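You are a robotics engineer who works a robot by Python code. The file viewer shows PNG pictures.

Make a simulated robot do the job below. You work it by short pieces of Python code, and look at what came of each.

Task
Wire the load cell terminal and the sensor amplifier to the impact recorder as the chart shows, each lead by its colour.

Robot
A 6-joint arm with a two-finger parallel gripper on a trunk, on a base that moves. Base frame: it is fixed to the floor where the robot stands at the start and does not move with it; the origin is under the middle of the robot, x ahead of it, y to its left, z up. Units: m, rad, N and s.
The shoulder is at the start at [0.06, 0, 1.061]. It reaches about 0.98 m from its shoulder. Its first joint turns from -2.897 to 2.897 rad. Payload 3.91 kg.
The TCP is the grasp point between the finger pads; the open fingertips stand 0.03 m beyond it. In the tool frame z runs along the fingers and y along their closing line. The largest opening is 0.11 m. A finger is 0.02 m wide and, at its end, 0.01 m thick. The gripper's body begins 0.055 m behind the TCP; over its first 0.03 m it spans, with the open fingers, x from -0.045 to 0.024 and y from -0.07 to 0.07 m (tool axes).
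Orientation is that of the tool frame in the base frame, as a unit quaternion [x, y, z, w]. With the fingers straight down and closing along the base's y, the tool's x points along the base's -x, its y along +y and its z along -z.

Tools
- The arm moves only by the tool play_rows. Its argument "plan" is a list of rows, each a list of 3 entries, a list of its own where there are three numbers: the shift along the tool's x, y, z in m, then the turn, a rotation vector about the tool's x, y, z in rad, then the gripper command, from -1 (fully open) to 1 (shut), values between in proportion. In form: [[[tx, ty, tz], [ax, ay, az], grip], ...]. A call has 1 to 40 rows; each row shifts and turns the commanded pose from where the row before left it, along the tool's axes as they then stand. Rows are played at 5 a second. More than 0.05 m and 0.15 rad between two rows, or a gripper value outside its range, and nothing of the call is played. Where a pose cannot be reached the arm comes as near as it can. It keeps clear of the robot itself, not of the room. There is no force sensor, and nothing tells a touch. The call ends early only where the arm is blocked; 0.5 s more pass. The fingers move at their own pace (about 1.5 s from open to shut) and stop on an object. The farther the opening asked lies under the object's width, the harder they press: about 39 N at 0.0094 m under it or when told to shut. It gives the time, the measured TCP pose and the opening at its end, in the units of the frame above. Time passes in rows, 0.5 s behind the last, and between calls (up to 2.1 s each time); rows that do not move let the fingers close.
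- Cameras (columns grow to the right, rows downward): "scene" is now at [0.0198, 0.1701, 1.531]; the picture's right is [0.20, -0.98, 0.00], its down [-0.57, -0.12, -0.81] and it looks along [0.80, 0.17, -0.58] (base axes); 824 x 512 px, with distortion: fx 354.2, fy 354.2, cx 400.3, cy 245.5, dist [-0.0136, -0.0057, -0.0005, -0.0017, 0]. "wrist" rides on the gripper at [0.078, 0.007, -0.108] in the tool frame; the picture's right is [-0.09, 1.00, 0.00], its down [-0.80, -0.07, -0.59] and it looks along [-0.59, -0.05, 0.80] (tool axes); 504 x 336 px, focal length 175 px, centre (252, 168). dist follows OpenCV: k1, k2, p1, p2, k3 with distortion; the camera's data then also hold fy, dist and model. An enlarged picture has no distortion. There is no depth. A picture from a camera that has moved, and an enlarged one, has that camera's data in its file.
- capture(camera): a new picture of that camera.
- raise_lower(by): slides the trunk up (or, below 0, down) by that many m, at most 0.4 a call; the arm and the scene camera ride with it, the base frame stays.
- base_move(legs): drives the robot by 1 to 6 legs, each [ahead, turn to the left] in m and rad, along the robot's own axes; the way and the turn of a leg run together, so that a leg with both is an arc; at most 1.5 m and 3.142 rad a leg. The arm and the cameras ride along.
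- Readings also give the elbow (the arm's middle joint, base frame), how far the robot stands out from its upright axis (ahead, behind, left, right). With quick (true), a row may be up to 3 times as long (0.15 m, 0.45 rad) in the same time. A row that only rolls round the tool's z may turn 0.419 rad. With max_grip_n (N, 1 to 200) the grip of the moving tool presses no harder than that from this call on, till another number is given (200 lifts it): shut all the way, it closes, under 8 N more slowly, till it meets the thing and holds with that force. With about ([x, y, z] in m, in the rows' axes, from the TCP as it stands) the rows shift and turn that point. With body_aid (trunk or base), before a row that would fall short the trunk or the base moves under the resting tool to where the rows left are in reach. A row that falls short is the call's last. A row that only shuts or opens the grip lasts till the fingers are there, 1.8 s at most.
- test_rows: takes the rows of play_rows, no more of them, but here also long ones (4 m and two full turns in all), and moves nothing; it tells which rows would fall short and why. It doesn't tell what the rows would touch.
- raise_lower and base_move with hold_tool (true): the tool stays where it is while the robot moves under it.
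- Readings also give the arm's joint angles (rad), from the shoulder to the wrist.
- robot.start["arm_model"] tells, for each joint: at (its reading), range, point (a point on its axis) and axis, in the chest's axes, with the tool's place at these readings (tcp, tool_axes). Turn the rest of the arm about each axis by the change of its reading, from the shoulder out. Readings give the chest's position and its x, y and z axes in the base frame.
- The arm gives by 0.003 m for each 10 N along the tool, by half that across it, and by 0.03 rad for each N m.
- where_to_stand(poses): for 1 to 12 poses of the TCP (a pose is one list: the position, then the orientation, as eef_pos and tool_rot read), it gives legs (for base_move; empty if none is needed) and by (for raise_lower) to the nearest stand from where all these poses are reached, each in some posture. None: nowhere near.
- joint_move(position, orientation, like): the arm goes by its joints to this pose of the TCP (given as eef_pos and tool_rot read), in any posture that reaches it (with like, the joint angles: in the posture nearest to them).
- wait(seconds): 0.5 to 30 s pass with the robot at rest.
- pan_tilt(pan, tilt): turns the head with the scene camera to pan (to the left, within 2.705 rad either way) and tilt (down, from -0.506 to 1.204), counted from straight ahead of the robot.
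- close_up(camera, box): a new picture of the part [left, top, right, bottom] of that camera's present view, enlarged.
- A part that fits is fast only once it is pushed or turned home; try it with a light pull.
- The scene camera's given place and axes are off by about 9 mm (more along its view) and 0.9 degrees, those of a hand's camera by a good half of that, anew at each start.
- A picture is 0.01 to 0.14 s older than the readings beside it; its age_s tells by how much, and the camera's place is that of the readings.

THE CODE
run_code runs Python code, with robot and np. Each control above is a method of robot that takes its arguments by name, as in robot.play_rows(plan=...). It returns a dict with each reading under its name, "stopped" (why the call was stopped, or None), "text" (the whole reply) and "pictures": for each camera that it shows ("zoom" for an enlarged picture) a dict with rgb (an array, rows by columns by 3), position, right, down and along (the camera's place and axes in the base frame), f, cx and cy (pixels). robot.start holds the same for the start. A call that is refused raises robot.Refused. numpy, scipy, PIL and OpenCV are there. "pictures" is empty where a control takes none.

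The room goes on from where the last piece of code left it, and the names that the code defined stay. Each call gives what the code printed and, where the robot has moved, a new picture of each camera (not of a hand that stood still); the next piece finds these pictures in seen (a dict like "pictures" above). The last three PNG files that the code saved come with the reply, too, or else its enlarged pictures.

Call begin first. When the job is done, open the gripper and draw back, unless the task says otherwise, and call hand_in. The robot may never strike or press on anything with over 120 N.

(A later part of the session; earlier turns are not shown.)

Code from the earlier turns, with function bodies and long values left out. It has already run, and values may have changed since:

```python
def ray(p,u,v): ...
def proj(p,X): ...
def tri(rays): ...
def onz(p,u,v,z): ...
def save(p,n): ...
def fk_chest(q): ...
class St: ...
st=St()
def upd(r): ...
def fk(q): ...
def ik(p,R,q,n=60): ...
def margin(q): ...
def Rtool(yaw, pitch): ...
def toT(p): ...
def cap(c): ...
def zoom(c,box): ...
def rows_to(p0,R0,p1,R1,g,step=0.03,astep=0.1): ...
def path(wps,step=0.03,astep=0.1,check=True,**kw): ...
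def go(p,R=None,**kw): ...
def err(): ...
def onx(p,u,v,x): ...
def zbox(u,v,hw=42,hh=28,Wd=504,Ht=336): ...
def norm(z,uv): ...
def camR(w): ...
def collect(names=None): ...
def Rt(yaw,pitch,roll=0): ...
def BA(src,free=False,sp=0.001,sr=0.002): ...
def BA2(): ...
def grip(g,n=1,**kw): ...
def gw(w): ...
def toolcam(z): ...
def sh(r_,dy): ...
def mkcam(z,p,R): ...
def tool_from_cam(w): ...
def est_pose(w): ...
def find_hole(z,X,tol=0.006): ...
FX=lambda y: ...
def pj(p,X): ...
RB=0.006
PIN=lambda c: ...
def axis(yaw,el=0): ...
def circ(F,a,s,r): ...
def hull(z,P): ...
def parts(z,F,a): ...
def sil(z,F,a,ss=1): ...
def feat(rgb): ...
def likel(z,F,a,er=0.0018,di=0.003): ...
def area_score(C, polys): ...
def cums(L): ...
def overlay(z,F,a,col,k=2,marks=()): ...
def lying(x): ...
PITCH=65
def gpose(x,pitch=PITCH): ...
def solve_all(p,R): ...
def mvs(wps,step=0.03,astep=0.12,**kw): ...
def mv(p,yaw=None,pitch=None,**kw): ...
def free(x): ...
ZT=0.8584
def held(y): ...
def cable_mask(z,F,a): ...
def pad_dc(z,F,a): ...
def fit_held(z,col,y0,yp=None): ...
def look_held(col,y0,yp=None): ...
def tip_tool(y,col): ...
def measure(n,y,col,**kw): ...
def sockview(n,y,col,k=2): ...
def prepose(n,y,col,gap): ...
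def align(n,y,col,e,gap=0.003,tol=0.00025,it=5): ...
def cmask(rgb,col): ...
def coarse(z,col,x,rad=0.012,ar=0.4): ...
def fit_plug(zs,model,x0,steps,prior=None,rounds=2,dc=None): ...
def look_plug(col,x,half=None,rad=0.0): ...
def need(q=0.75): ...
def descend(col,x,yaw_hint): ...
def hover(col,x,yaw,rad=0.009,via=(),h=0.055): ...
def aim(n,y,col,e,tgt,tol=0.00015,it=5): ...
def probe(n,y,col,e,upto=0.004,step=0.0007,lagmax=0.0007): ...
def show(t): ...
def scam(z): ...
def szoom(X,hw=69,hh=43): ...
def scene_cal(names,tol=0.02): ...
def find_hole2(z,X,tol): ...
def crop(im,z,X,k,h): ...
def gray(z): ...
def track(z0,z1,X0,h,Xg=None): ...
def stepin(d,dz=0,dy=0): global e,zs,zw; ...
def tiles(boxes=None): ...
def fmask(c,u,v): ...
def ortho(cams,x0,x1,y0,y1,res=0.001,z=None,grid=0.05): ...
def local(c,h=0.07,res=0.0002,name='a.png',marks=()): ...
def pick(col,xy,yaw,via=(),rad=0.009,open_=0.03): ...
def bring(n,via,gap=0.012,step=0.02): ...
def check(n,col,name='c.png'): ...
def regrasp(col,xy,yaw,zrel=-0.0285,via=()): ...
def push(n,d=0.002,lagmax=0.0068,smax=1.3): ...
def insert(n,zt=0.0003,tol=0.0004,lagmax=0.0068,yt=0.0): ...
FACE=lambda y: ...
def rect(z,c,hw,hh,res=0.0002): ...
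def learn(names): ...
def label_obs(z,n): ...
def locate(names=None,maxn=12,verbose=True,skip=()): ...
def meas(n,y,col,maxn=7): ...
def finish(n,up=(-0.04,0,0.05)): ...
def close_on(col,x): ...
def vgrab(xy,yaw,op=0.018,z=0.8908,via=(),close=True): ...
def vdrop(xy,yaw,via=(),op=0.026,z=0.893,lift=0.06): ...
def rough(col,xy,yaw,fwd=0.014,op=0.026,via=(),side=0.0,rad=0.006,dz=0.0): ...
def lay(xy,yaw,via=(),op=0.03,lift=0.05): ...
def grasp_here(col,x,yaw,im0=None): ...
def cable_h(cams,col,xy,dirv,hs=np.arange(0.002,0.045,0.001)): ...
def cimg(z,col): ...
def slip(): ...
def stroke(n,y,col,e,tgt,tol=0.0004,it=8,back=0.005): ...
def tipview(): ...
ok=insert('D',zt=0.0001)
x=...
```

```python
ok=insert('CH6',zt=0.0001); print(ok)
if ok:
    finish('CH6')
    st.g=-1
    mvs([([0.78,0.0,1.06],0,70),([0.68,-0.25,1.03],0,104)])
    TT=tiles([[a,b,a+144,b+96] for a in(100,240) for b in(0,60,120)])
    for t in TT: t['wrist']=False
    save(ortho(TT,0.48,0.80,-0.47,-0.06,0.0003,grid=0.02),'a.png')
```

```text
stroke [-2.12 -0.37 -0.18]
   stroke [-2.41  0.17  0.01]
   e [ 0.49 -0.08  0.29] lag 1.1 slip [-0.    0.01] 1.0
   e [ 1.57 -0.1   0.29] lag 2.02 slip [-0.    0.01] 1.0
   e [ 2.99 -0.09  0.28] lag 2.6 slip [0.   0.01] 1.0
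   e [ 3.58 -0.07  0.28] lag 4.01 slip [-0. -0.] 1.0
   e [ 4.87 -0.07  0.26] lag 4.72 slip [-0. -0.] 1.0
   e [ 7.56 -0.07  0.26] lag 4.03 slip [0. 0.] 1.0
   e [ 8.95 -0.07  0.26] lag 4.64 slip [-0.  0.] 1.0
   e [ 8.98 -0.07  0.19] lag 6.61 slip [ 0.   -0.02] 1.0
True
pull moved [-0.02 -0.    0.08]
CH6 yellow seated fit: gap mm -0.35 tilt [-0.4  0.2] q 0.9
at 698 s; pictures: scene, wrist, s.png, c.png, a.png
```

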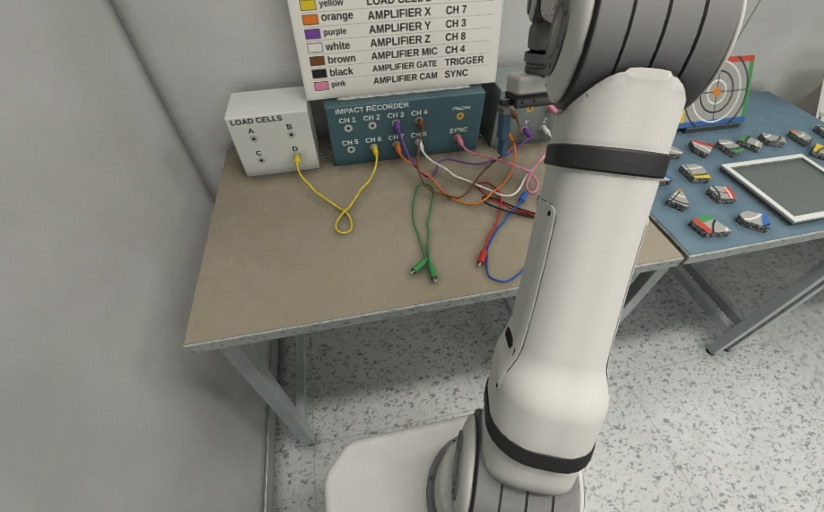

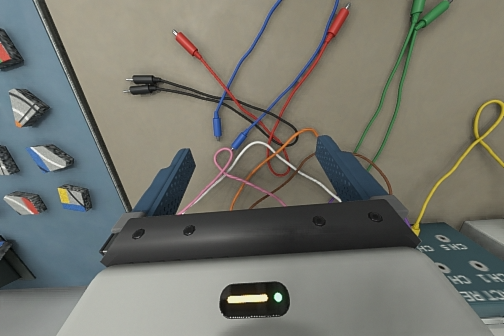

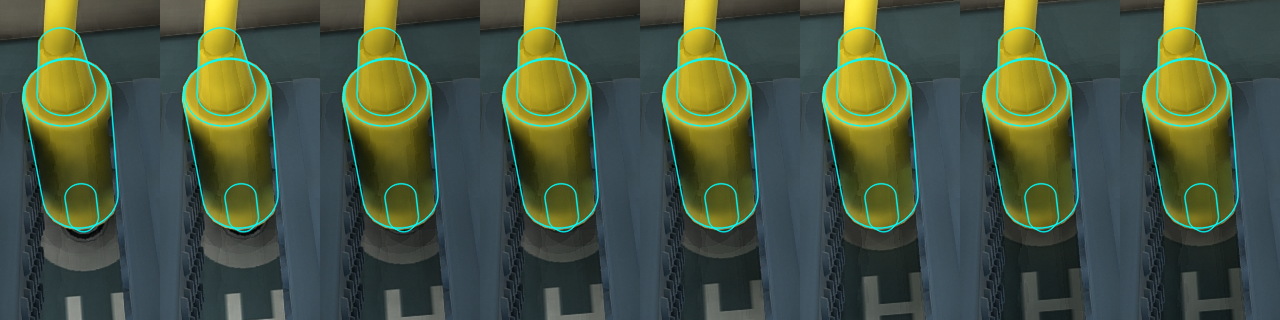

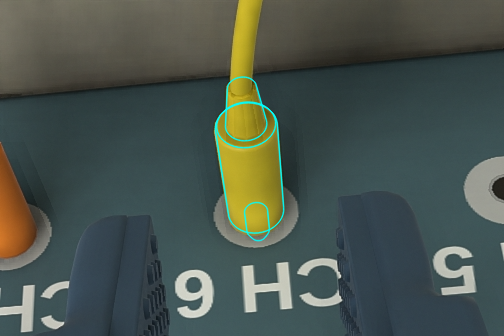

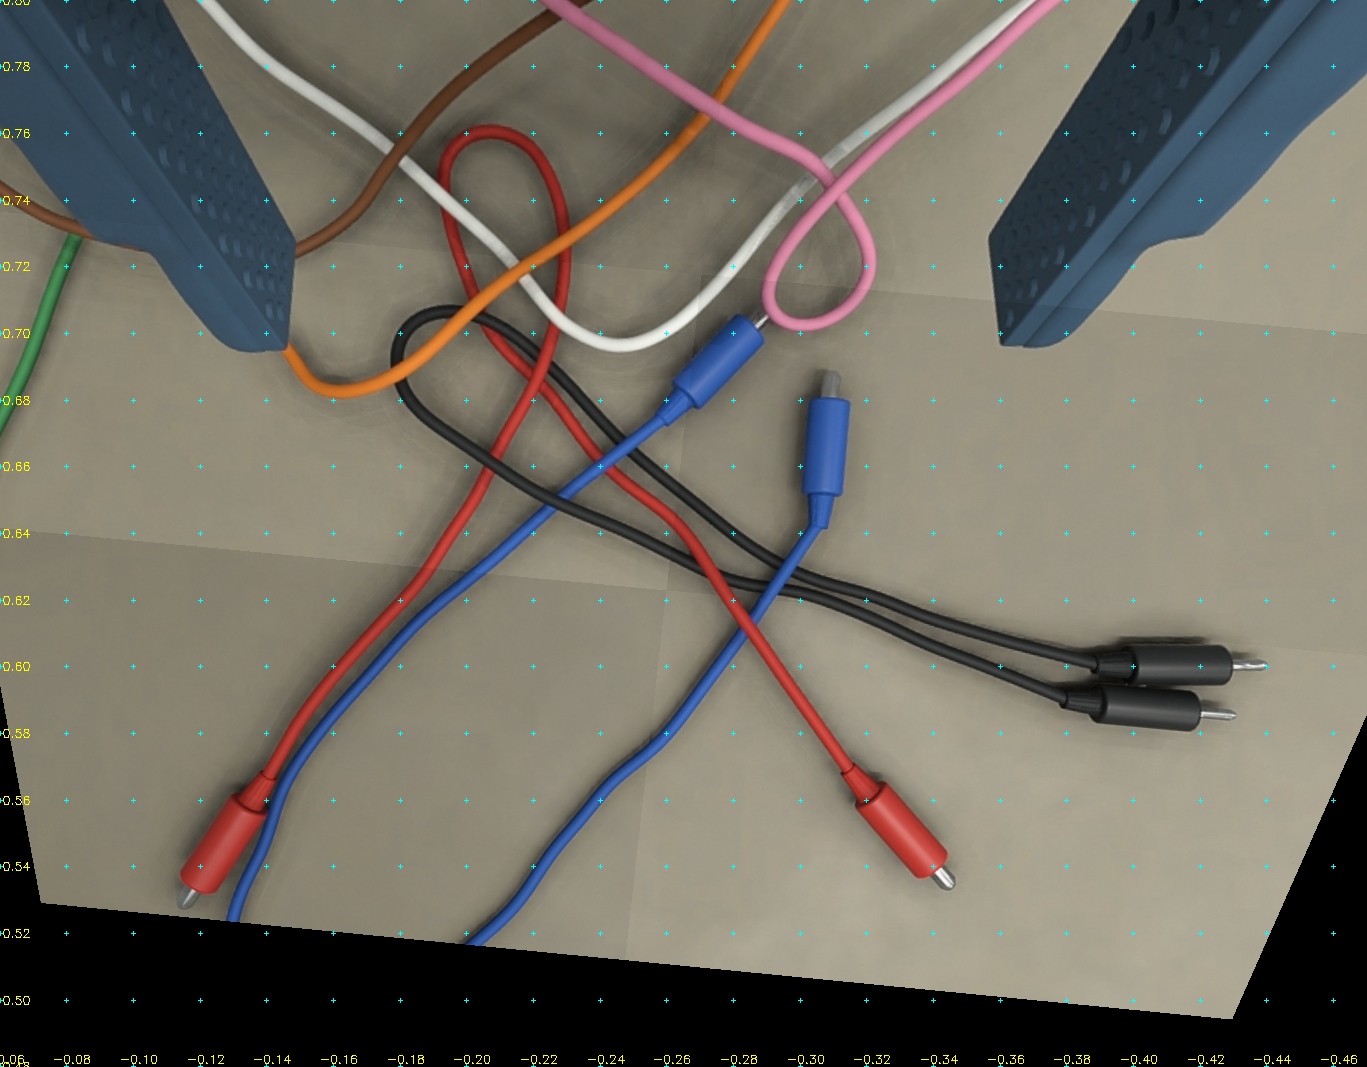

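```python
x=rough('red',(0.55,-0.331),-138,fwd=0.022,op=0.03,via=[([0.58,-0.30,1.0],-90,80)])
lay((0.555,-0.195),-195,via=[(st.pc+[0,0,0.04],),([0.535,-0.26,0.935],-165),([0.555,-0.195,0.925],-195)] if False else [(st.pc+[0,0,0.04],),([0.535,-0.26,0.935],-160)],op=0.022) if False else None
for yw in(-160,-175,-190): print(yw,[np.round(s_,2) for s_ in solve_all(np.array([0.555,-0.2,0.9]),Rtool(yw,PITCH))][:2])
print(st.q)
```

```text
red fit [ 0.5527 -0.3312] -138.7 q 0.94 tool z 0.9445 bias [-1.6  1.4 -2.2]
p [ 0.5616 -0.3254  0.8915] dp(mm) [ 1.2  1.9 -2.4] dR(mrad) [-0.2 -0.3  7.6] w 0.0299 q [ 0.525  0.387  0.     1.92  -0.487  1.033  2.187] cz 0.9429
w 0.011
-160 [array([ 0.33,  0.31,  0.  ,  2.01, -0.29,  1.18,  2.63]), array([ 0.33,  0.31,  0.  ,  2.01, -0.29,  1.18, -3.66])]
-175 [array([ 0.37,  0.34,  0.  ,  1.97, -0.2 ,  1.23,  2.79]), array([ 0.37,  0.34,  0.  ,  1.97, -0.2 ,  1.23, -3.49])]
-190 [array([ 0.41,  0.35,  0.  ,  1.95, -0.1 ,  1.27,  2.96]), array([ 0.41,  0.35,  0.  ,  1.95, -0.1 ,  1.27, -3.33])]
[ 0.525  0.387  0.     1.92  -0.487  1.033  2.189]
at 705 s; pictures: scene, wrist, d.png
```

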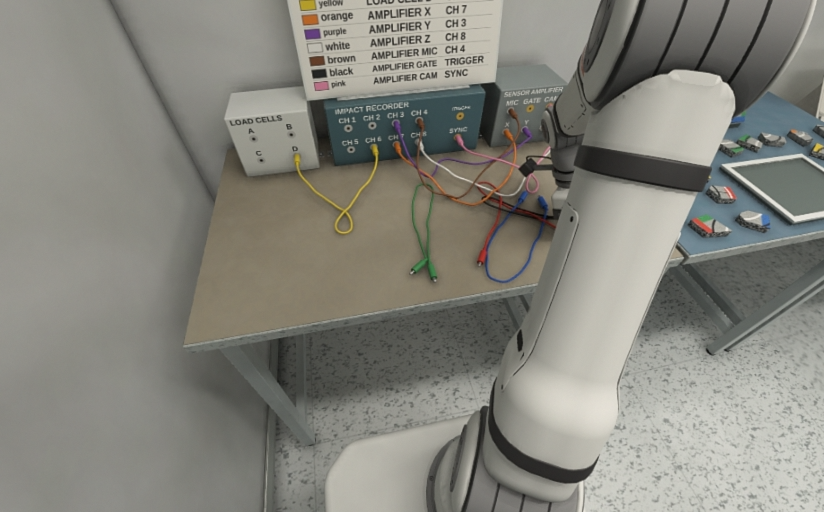

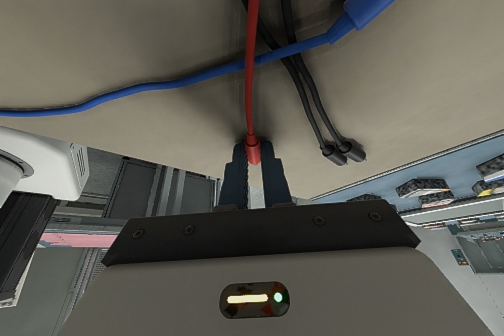

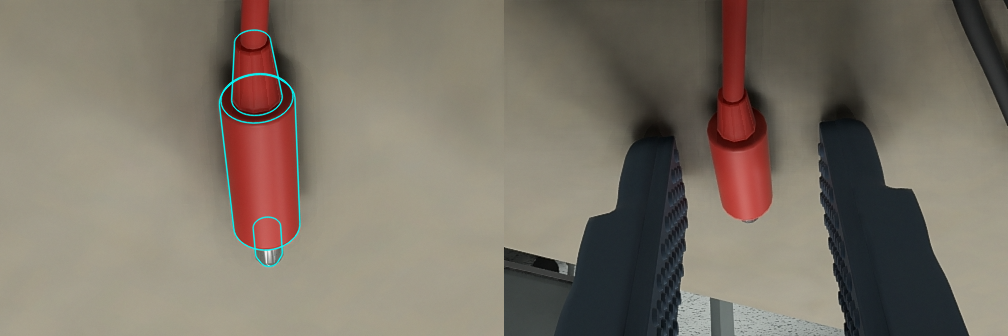

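```python
lay((0.56,-0.188),-180,via=[(st.pc+[0,0,0.04],),([0.535,-0.26,0.935],-160)],op=0.022)
st.g=gw(0.028)
x,im=hover('blue',(0.666,-0.307),-4,via=[([0.58,-0.22,1.0],-120),([0.64,-0.30,0.99],-20)],rad=0.009)
```

```text
blue fit [ 0.6653 -0.309 ] -5.3 q 0.9 tool z 0.945 bias [ 0.1  1.2 -1.7]
at 717 s; pictures: scene, wrist, d.png
```

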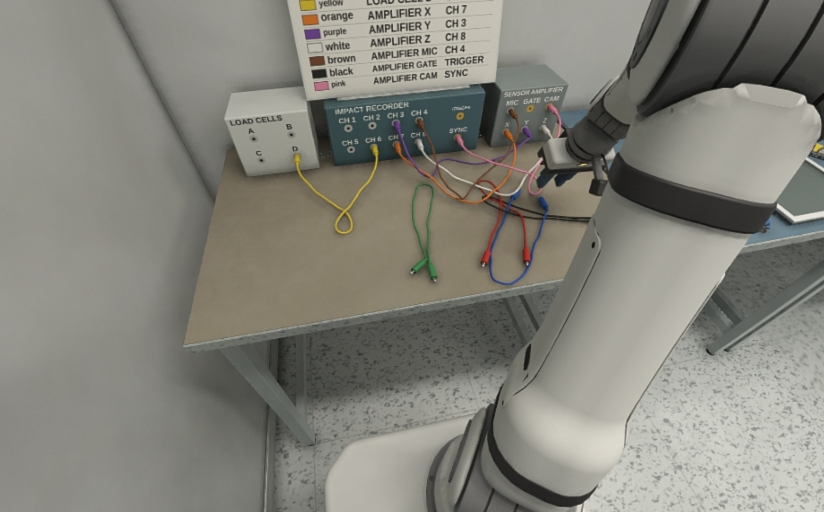

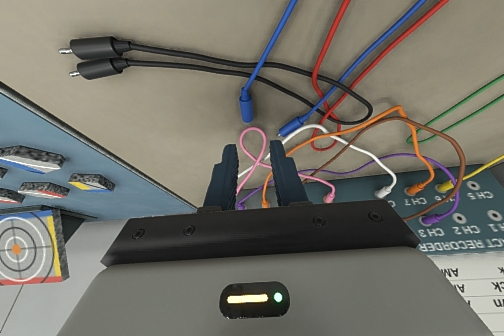

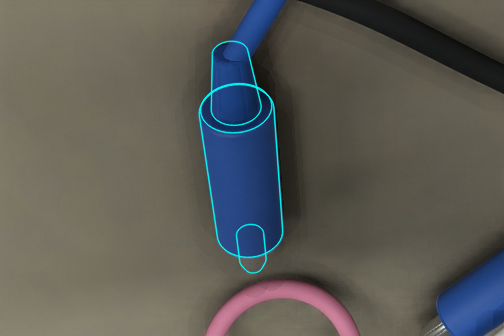

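```python
grasp_here('blue',x,-5)
mvs([(st.pc+[-0.005,0,0.05],),([0.62,-0.26,1.05],0),([0.60,-0.17,1.20],0,58),([0.62,-0.12,1.26],0,55)],step=0.02)
save(zoom('scene',[380,130,620,310]),'a.png')
bring('CH5',[([0.72,0.0,1.16],0,PITCH),([0.80,0.07,1.0],0)])
```

```text
blue fit [ 0.6658 -0.3092] -5.4 q 0.91 tool z 0.9079 bias [-0.3  0.8 -1.4]
blue fit [ 0.6649 -0.3089] -5.3 q 0.93 tool z 0.8913 bias [ 0.5  0.7 -1.6]
before closing [ 24.46   0.6  -27.7 ] dyaw -0.1
w 0.011
held fit [ 24.14   0.61 -27.3 ] [0.7 0. ] 0.91
at CH5 e [-12.68   0.87  -0.54] held fit [ 24.61   0.59 -27.69] [-0.1  0. ] 0.92 w 0.0109
at 731 s; pictures: scene, wrist, d.png, a.png, s.png
```

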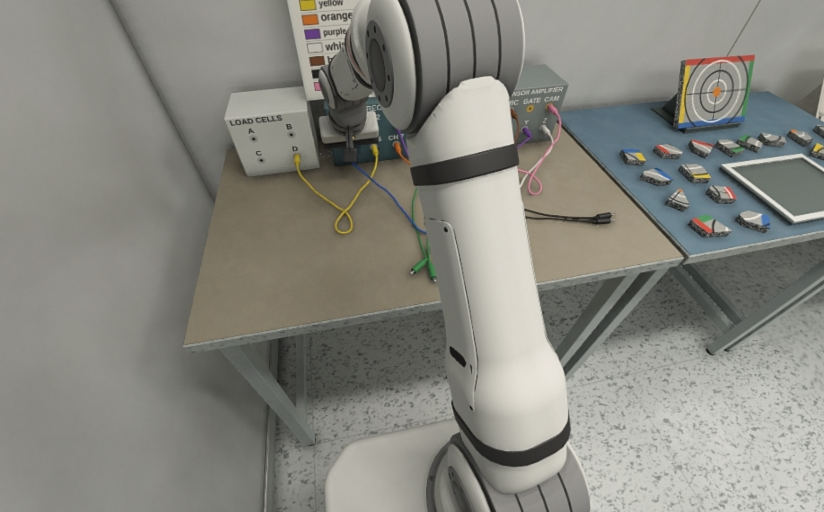

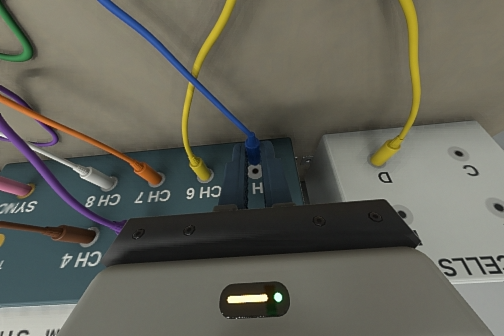

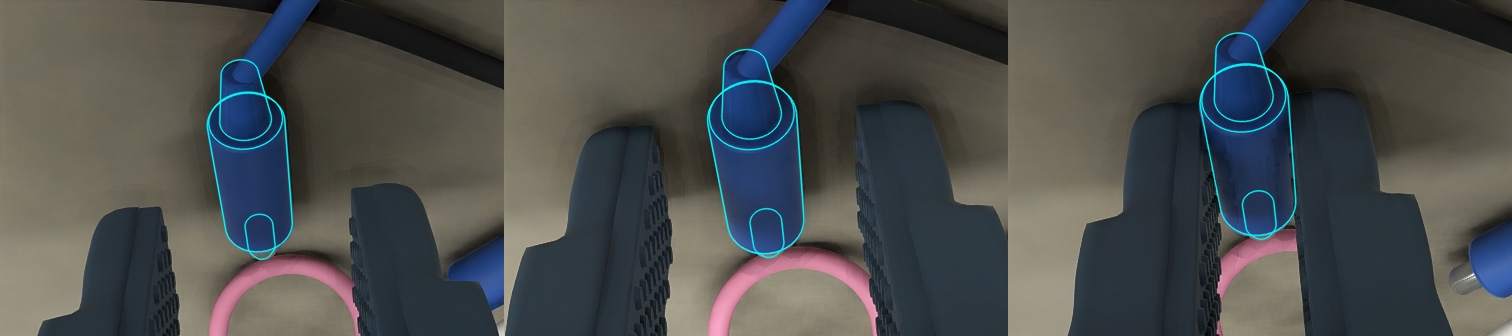

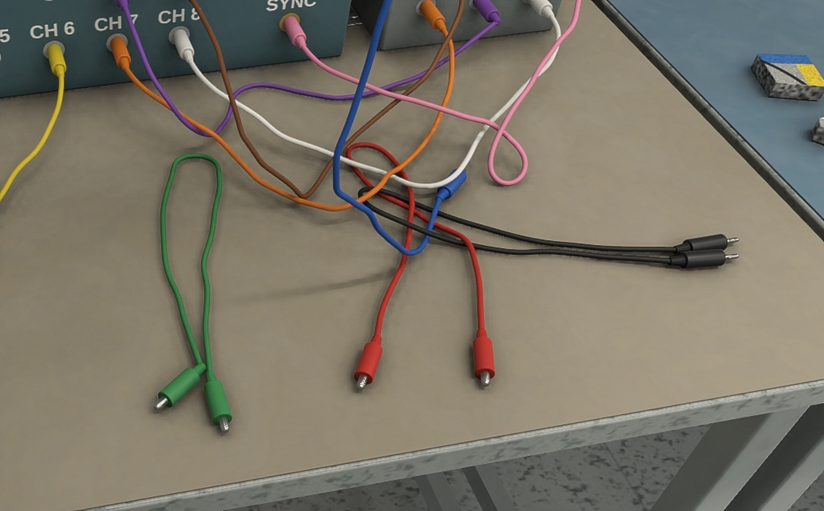

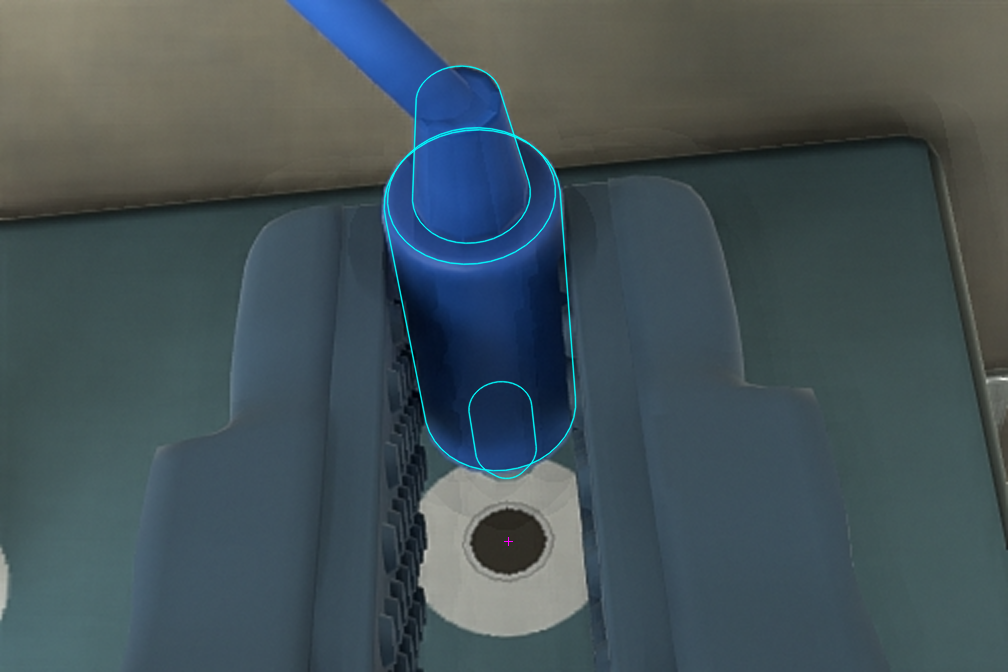

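```python
ok=insert('CH5',zt=0.0001)
print(ok)
if ok: finish('CH5')
```

```text
stroke [-1.84  0.65 -0.07]
   stroke [-2.44  0.12 -0.13]
   e [1.24 0.09 0.33] lag 0.32 slip [ 0.01 -0.01] 1.0
   e [1.96 0.12 0.33] lag 1.6 slip [ 0.01 -0.  ] 1.0
   e [2.94 0.05 0.37] lag 2.61 slip [ 0.02 -0.03] 1.0
   e [3.94 0.06 0.37] lag 3.62 slip [ 0.02 -0.07] 1.0
   e [4.69 0.05 0.35] lag 4.86 slip [ 0.01 -0.08] 1.0
   e [7.85 0.05 0.31] lag 3.71 slip [ 0.02 -0.13] 0.99
   e [8.96 0.05 0.29] lag 4.6 slip [ 0.02 -0.12] 0.99
   e [8.97 0.05 0.28] lag 6.59 slip [ 0.02 -0.14] 0.99
True
pull moved [0.02 0.01 0.07]
CH5 blue seated fit: gap mm -0.84 tilt [0.3 0.2] q 0.95
at 744 s; pictures: scene, wrist, s.png, c.png
```

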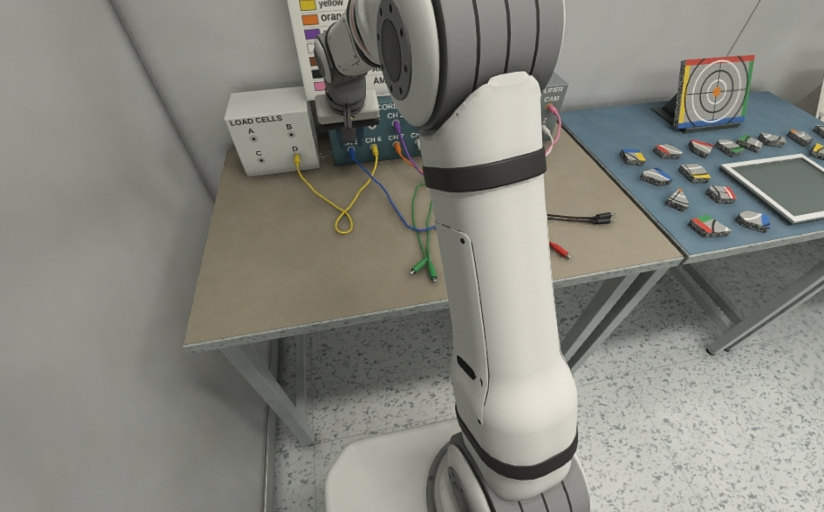

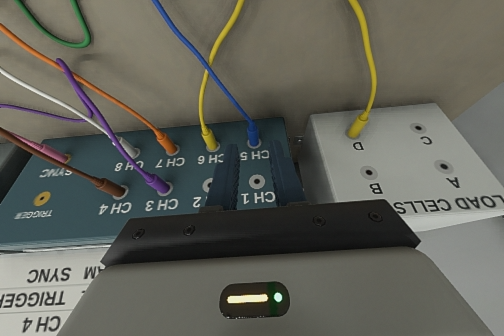

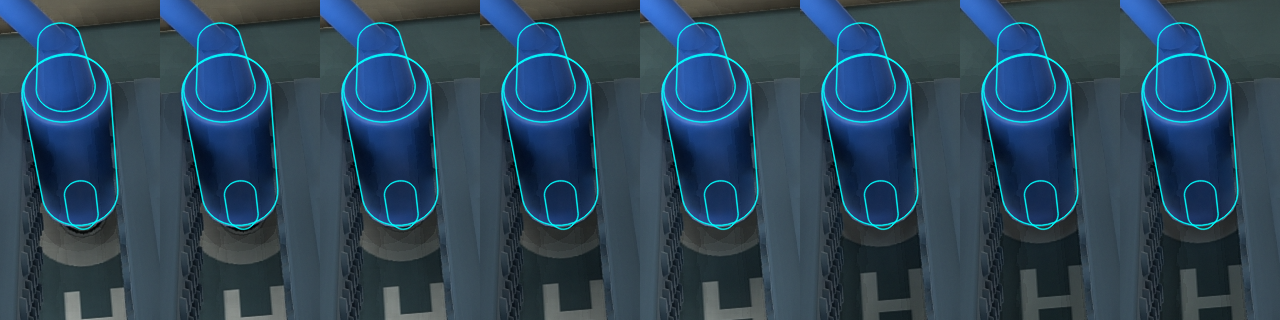

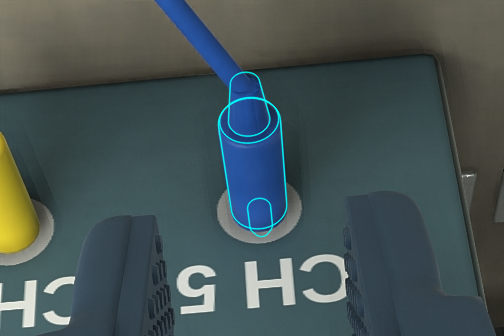

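```python
import inspect
st.g=-1
mvs([([0.76,0.03,1.03],0,80),([0.68,-0.25,1.02],0,104)])
local([0.65,-0.25],h=0.2,res=0.0004,name='a.png')
local([0.66,-0.24],h=0.08,res=0.0002,name='b.png')
```

```text
at 747 s; pictures: scene, wrist, a.png, b.png
```

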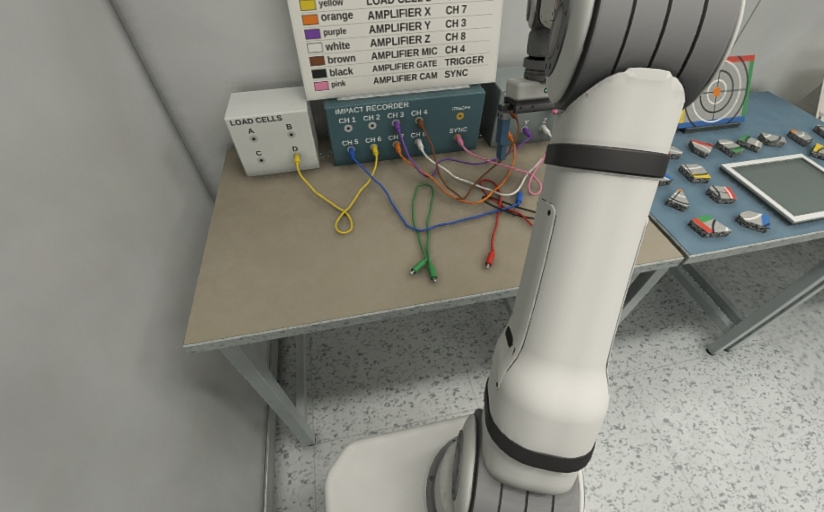

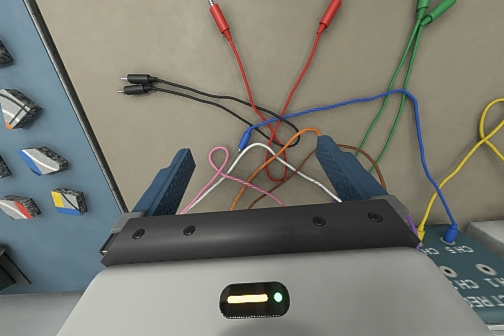

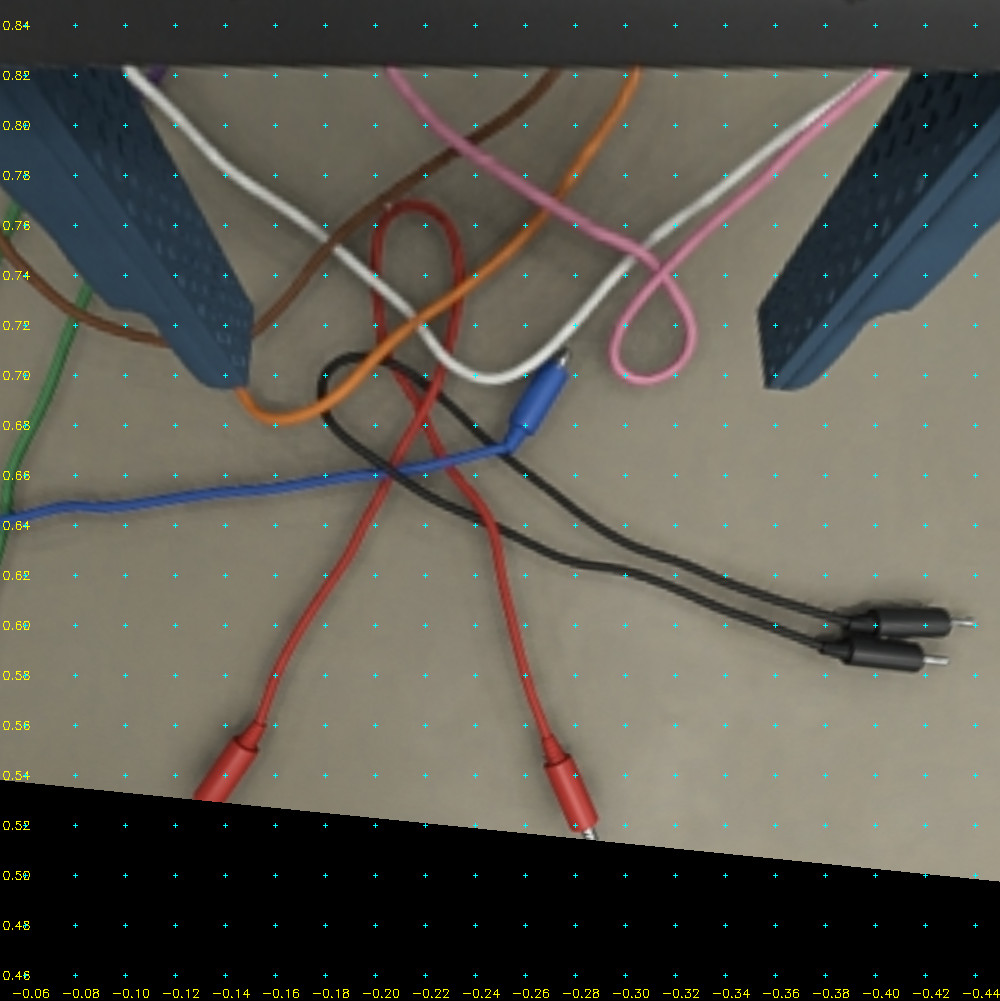

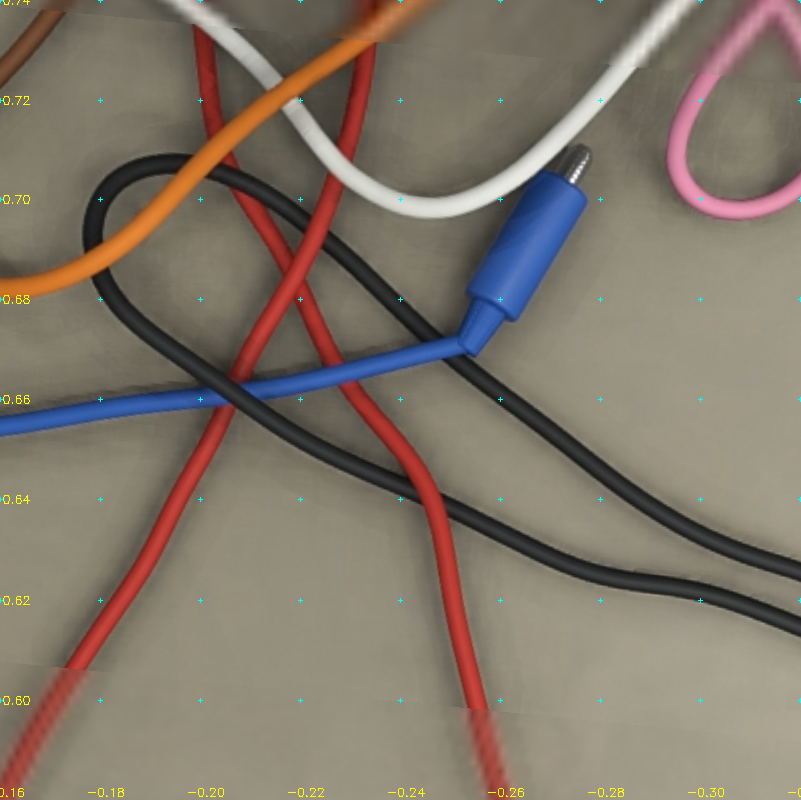

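```python
print([ (y,solve_all(np.array([0.6,-0.33,0.895]),Rtool(y,90)) is not None) for y in (-103,77)])
vgrab([0.6245,-0.282],-103,op=0.012,z=0.8915,via=[([0.65,-0.27,1.0],-60,90)],close=False)
```

```text
[(-103, True), (77, True)]
down at [ 0.6241 -0.282   0.893 ]
at 752 s; pictures: scene, wrist, d.png
```

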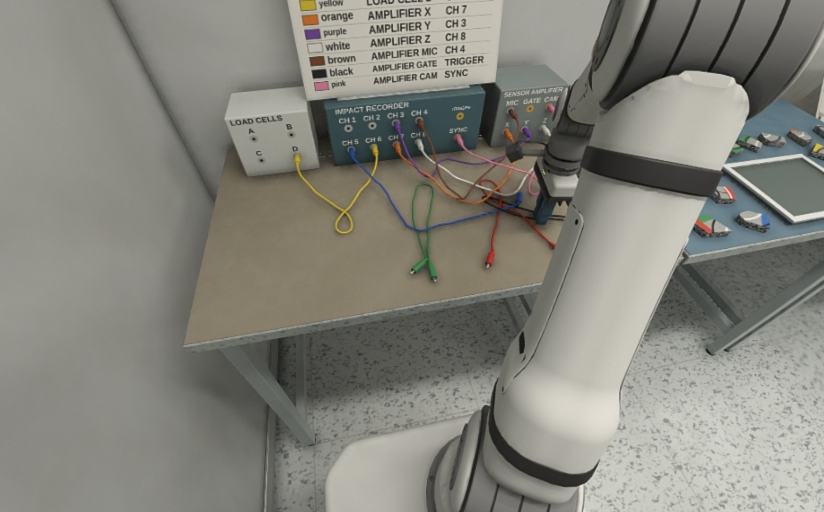

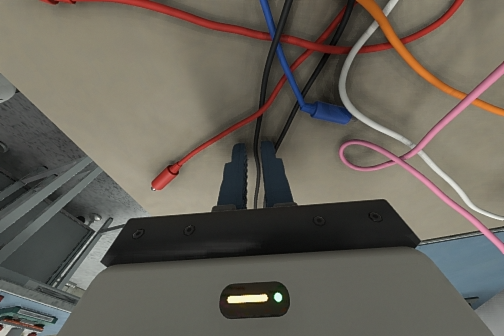

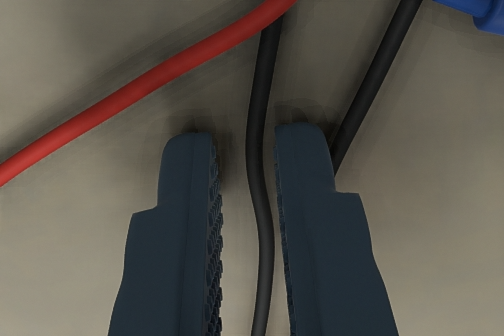

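```python
print(*err(), st.b, st.pc)
z=st.pc[2]
b=st.b.copy(); b[2]=0
mvs([(np.array([0.619,-0.30,z])-b,-106),(np.array([0.608,-0.33,z])-b,-110),(np.array([0.597,-0.355,z])-b,-112)],step=0.01)
print(*err())
save(zoom('wrist',[162,100,348,224]),'d.png')
```

```text
p [ 0.6241 -0.282   0.893 ] dp(mm) [1.1 0.6 0.3] dR(mrad) [-4.3 -4.7  3.8] w 0.0126 q [ 0.55   0.367  0.     1.887 -0.002  0.881  1.246] cz 0.9417 [ 0.0015  0.0005 -0.0012] [ 0.623  -0.2825  0.8927]
p [ 0.596  -0.3545  0.8943] dp(mm) [0.5 1.  1.6] dR(mrad) [ 0.7 -6.3  5.2] w 0.0114 q [0.702 0.41  0.    1.817 0.007 0.911 1.243] cz 0.9415
at 754 s; pictures: scene, wrist, d.png
```

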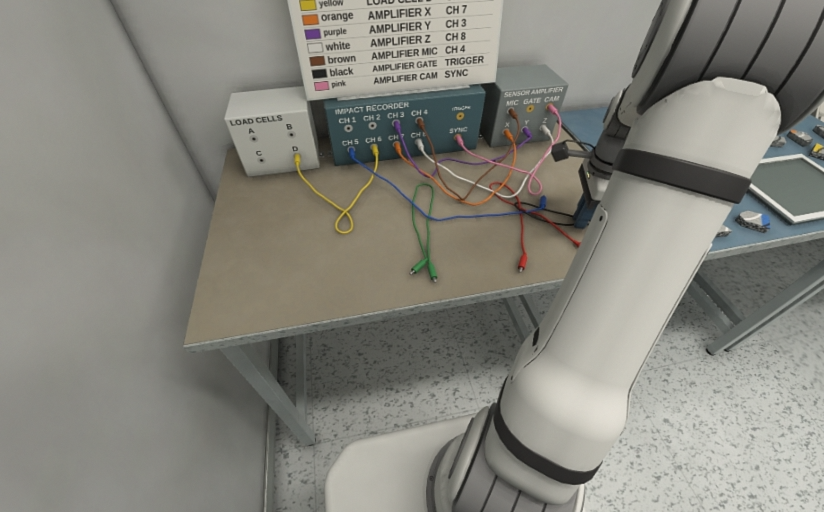

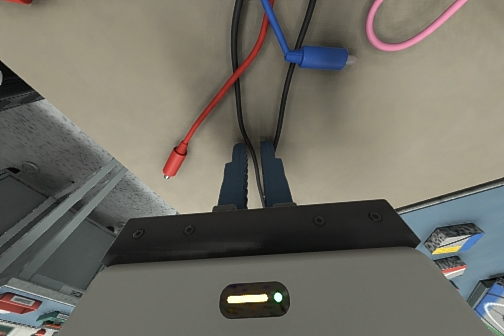

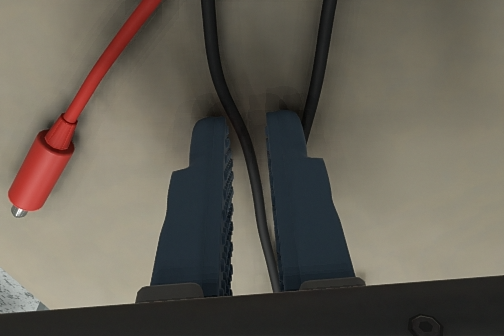

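```python
mv(st.pc+[0,0,0.04],step=0.02)
st.g=-1
mvs([([0.62,-0.35,1.0],-60,90),([0.66,-0.34,1.02],0,104)])
local([0.64,-0.34],h=0.2,res=0.0004,name='a.png')
local([0.64,-0.34],h=0.09,res=0.0002,name='b.png')
```

```text
at 760 s; pictures: scene, wrist, a.png, b.png
```

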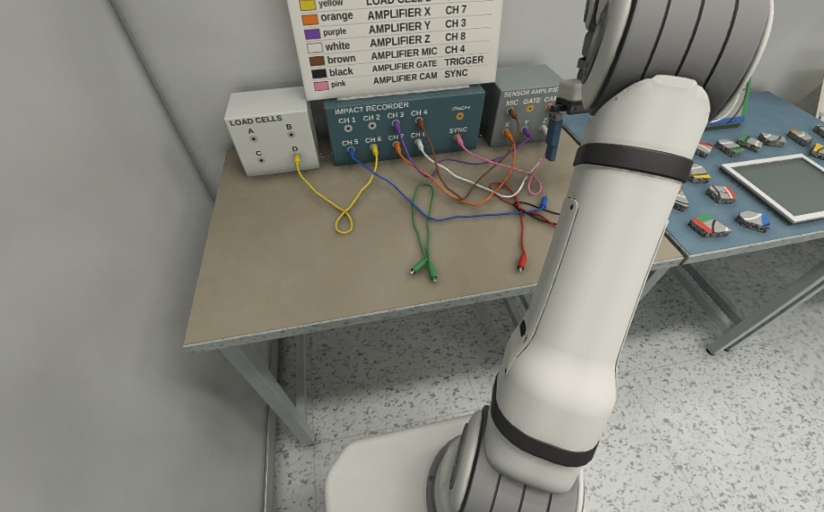

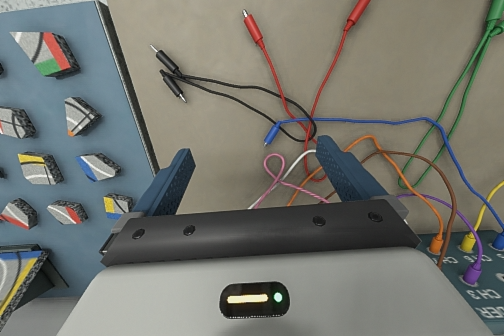

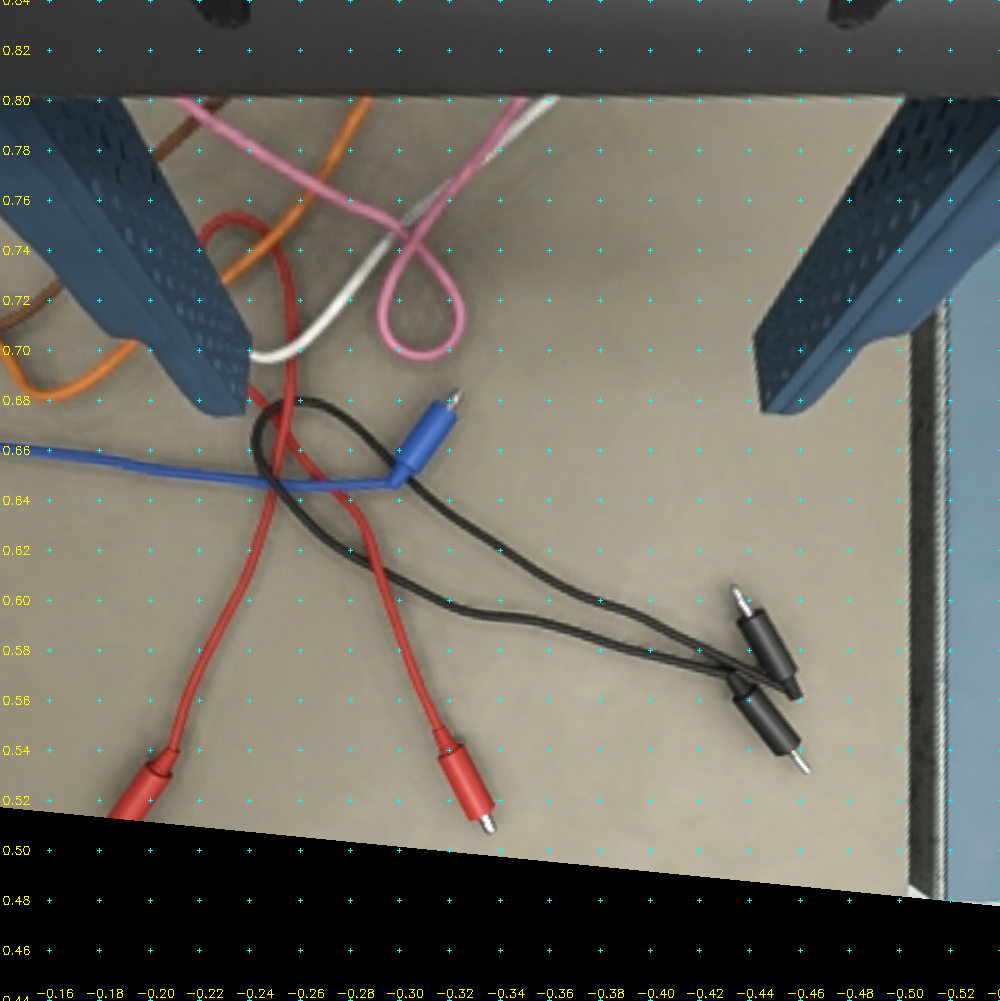

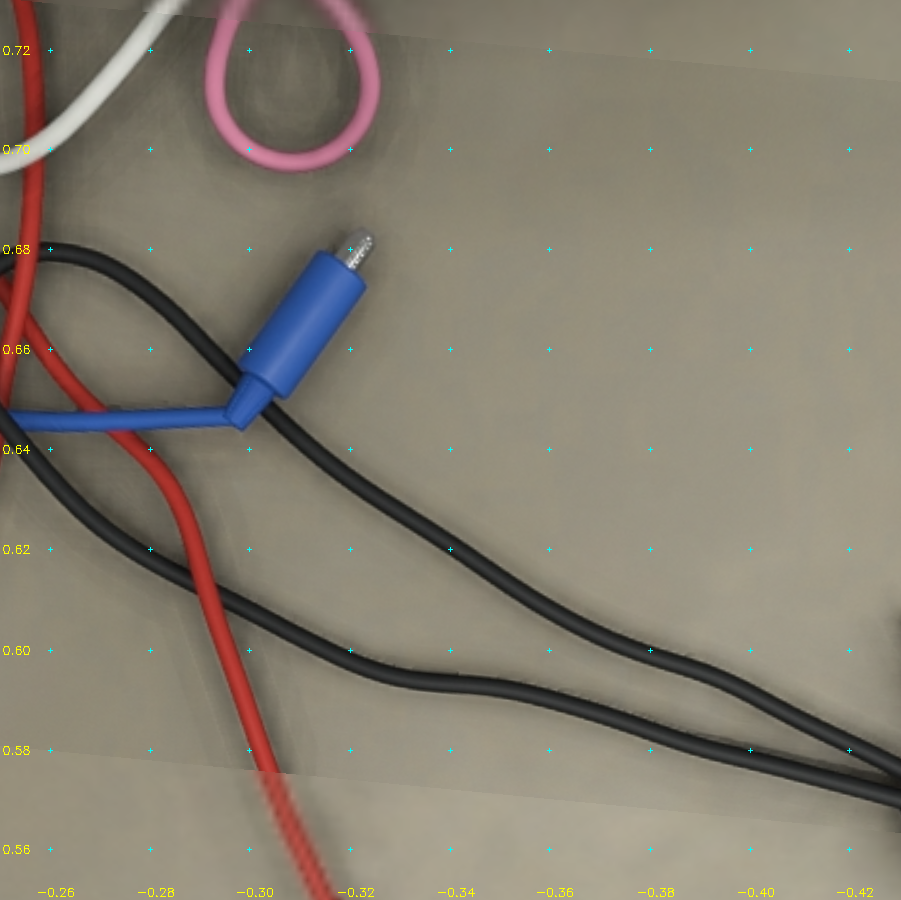

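```python
print(solve_all(gpose(np.array([0.526,-0.326,np.radians(-154)]))[0],Rtool(-154,65)) is not None)
x=rough('red',(0.526,-0.326),-154,via=[([0.6,-0.33,1.0],-80,80)])
```

```text
True
red fit [ 0.5285 -0.3269] -152.8 q 0.92 tool z 0.944 bias [-0.5  1.7 -2.7]
p [ 0.5302 -0.3278  0.8936] dp(mm) [ 1.2  0.8 -0.8] dR(mrad) [ 4.3 -4.6 -2.2] w 0.0254 q [ 0.583  0.375  0.     1.937 -0.422  1.093  2.334] cz 0.9415
w 0.011
at 767 s; pictures: scene, wrist, d.png
```

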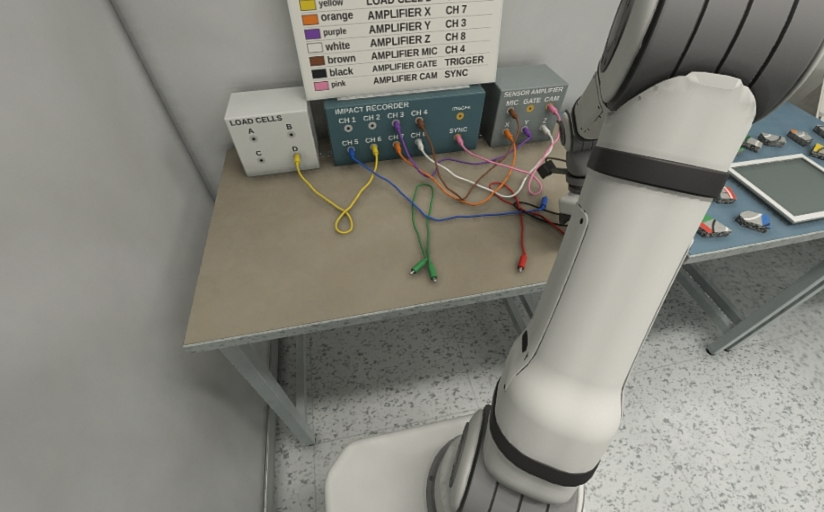

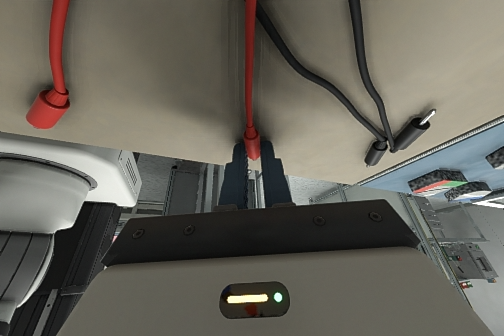

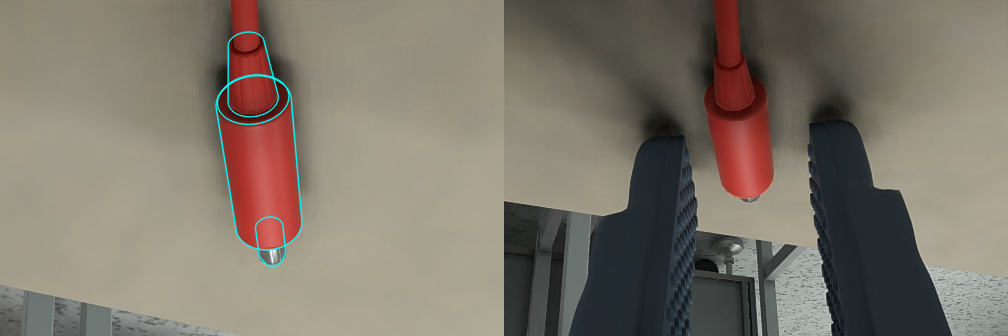

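```python
lay((0.642,-0.396),-85,via=[([0.533,-0.326,0.925],-150),([0.585,-0.375,0.925],-120)])
st.g=-1
mvs([([0.63,-0.36,1.0],-50,90),([0.65,-0.36,1.02],0,104)])
local([0.62,-0.36],h=0.14,res=0.0003,name='a.png')
```

```text
at 776 s; pictures: scene, wrist, a.png
```

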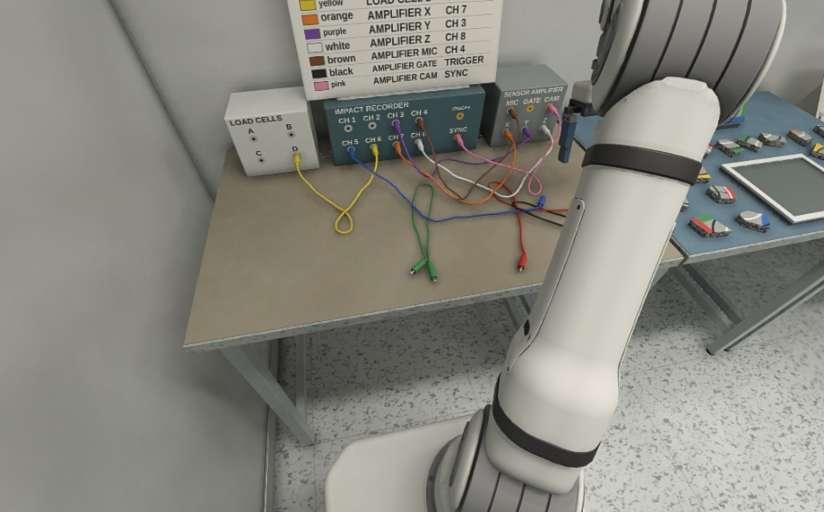

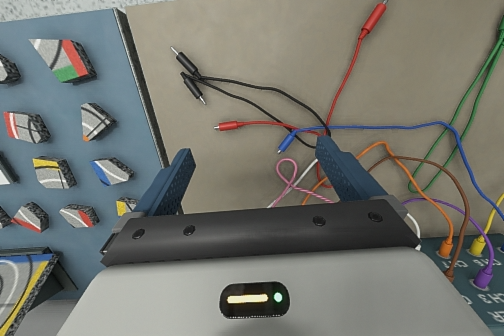

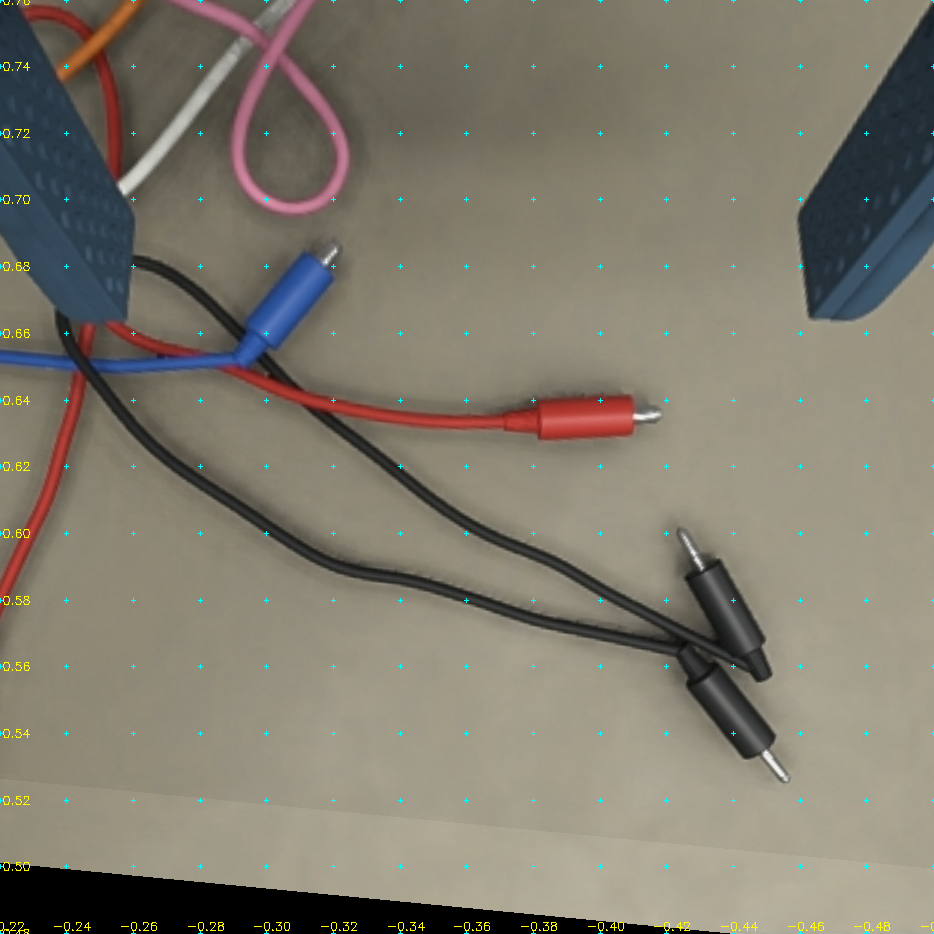

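```python
vgrab([0.536,-0.4476],-142,op=0.022,z=0.8912,via=[([0.58,-0.42,1.0],-80,90)],close=False)
print(*err())
```

```text
down at [ 0.5364 -0.4465  0.8903]
p [ 0.5364 -0.4465  0.8903] dp(mm) [ 0.4  1.5 -2.8] dR(mrad) [ 2.3 -1.6 -1. ] w 0.022 q [0.908 0.469 0.    1.728 0.003 0.946 1.571] cz 0.9419
at 782 s; pictures: scene, wrist, d.png
```

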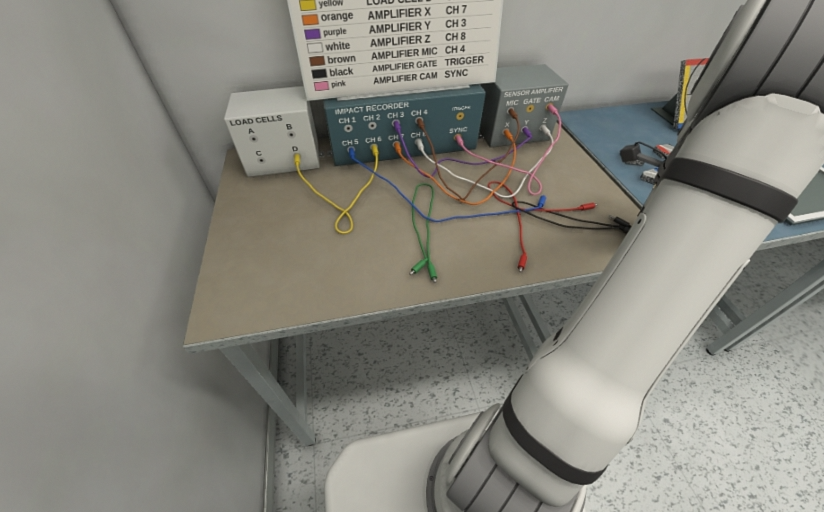

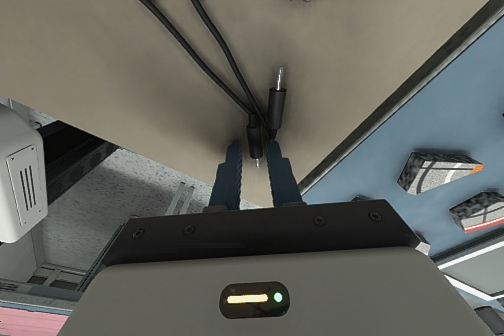

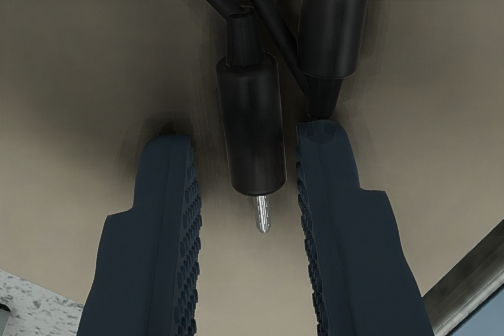

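```python
grip(1); print('w',st.w)
if st.w>0.009:
    vdrop((0.522,-0.408),-142,via=[(st.pc+[0,0,0.012],)],op=0.026,z=0.8915,lift=0.05)
    st.g=gw(0.03)
    x,im=hover('black',(0.533,-0.399),-142,rad=0.009)
```

```text
w 0.0112
black fit [ 0.5348 -0.4211] -150.9 q 0.53 tool z 0.9457 bias [ 0.1  0.6 -1. ]
at 788 s; pictures: scene, wrist, d.png
```

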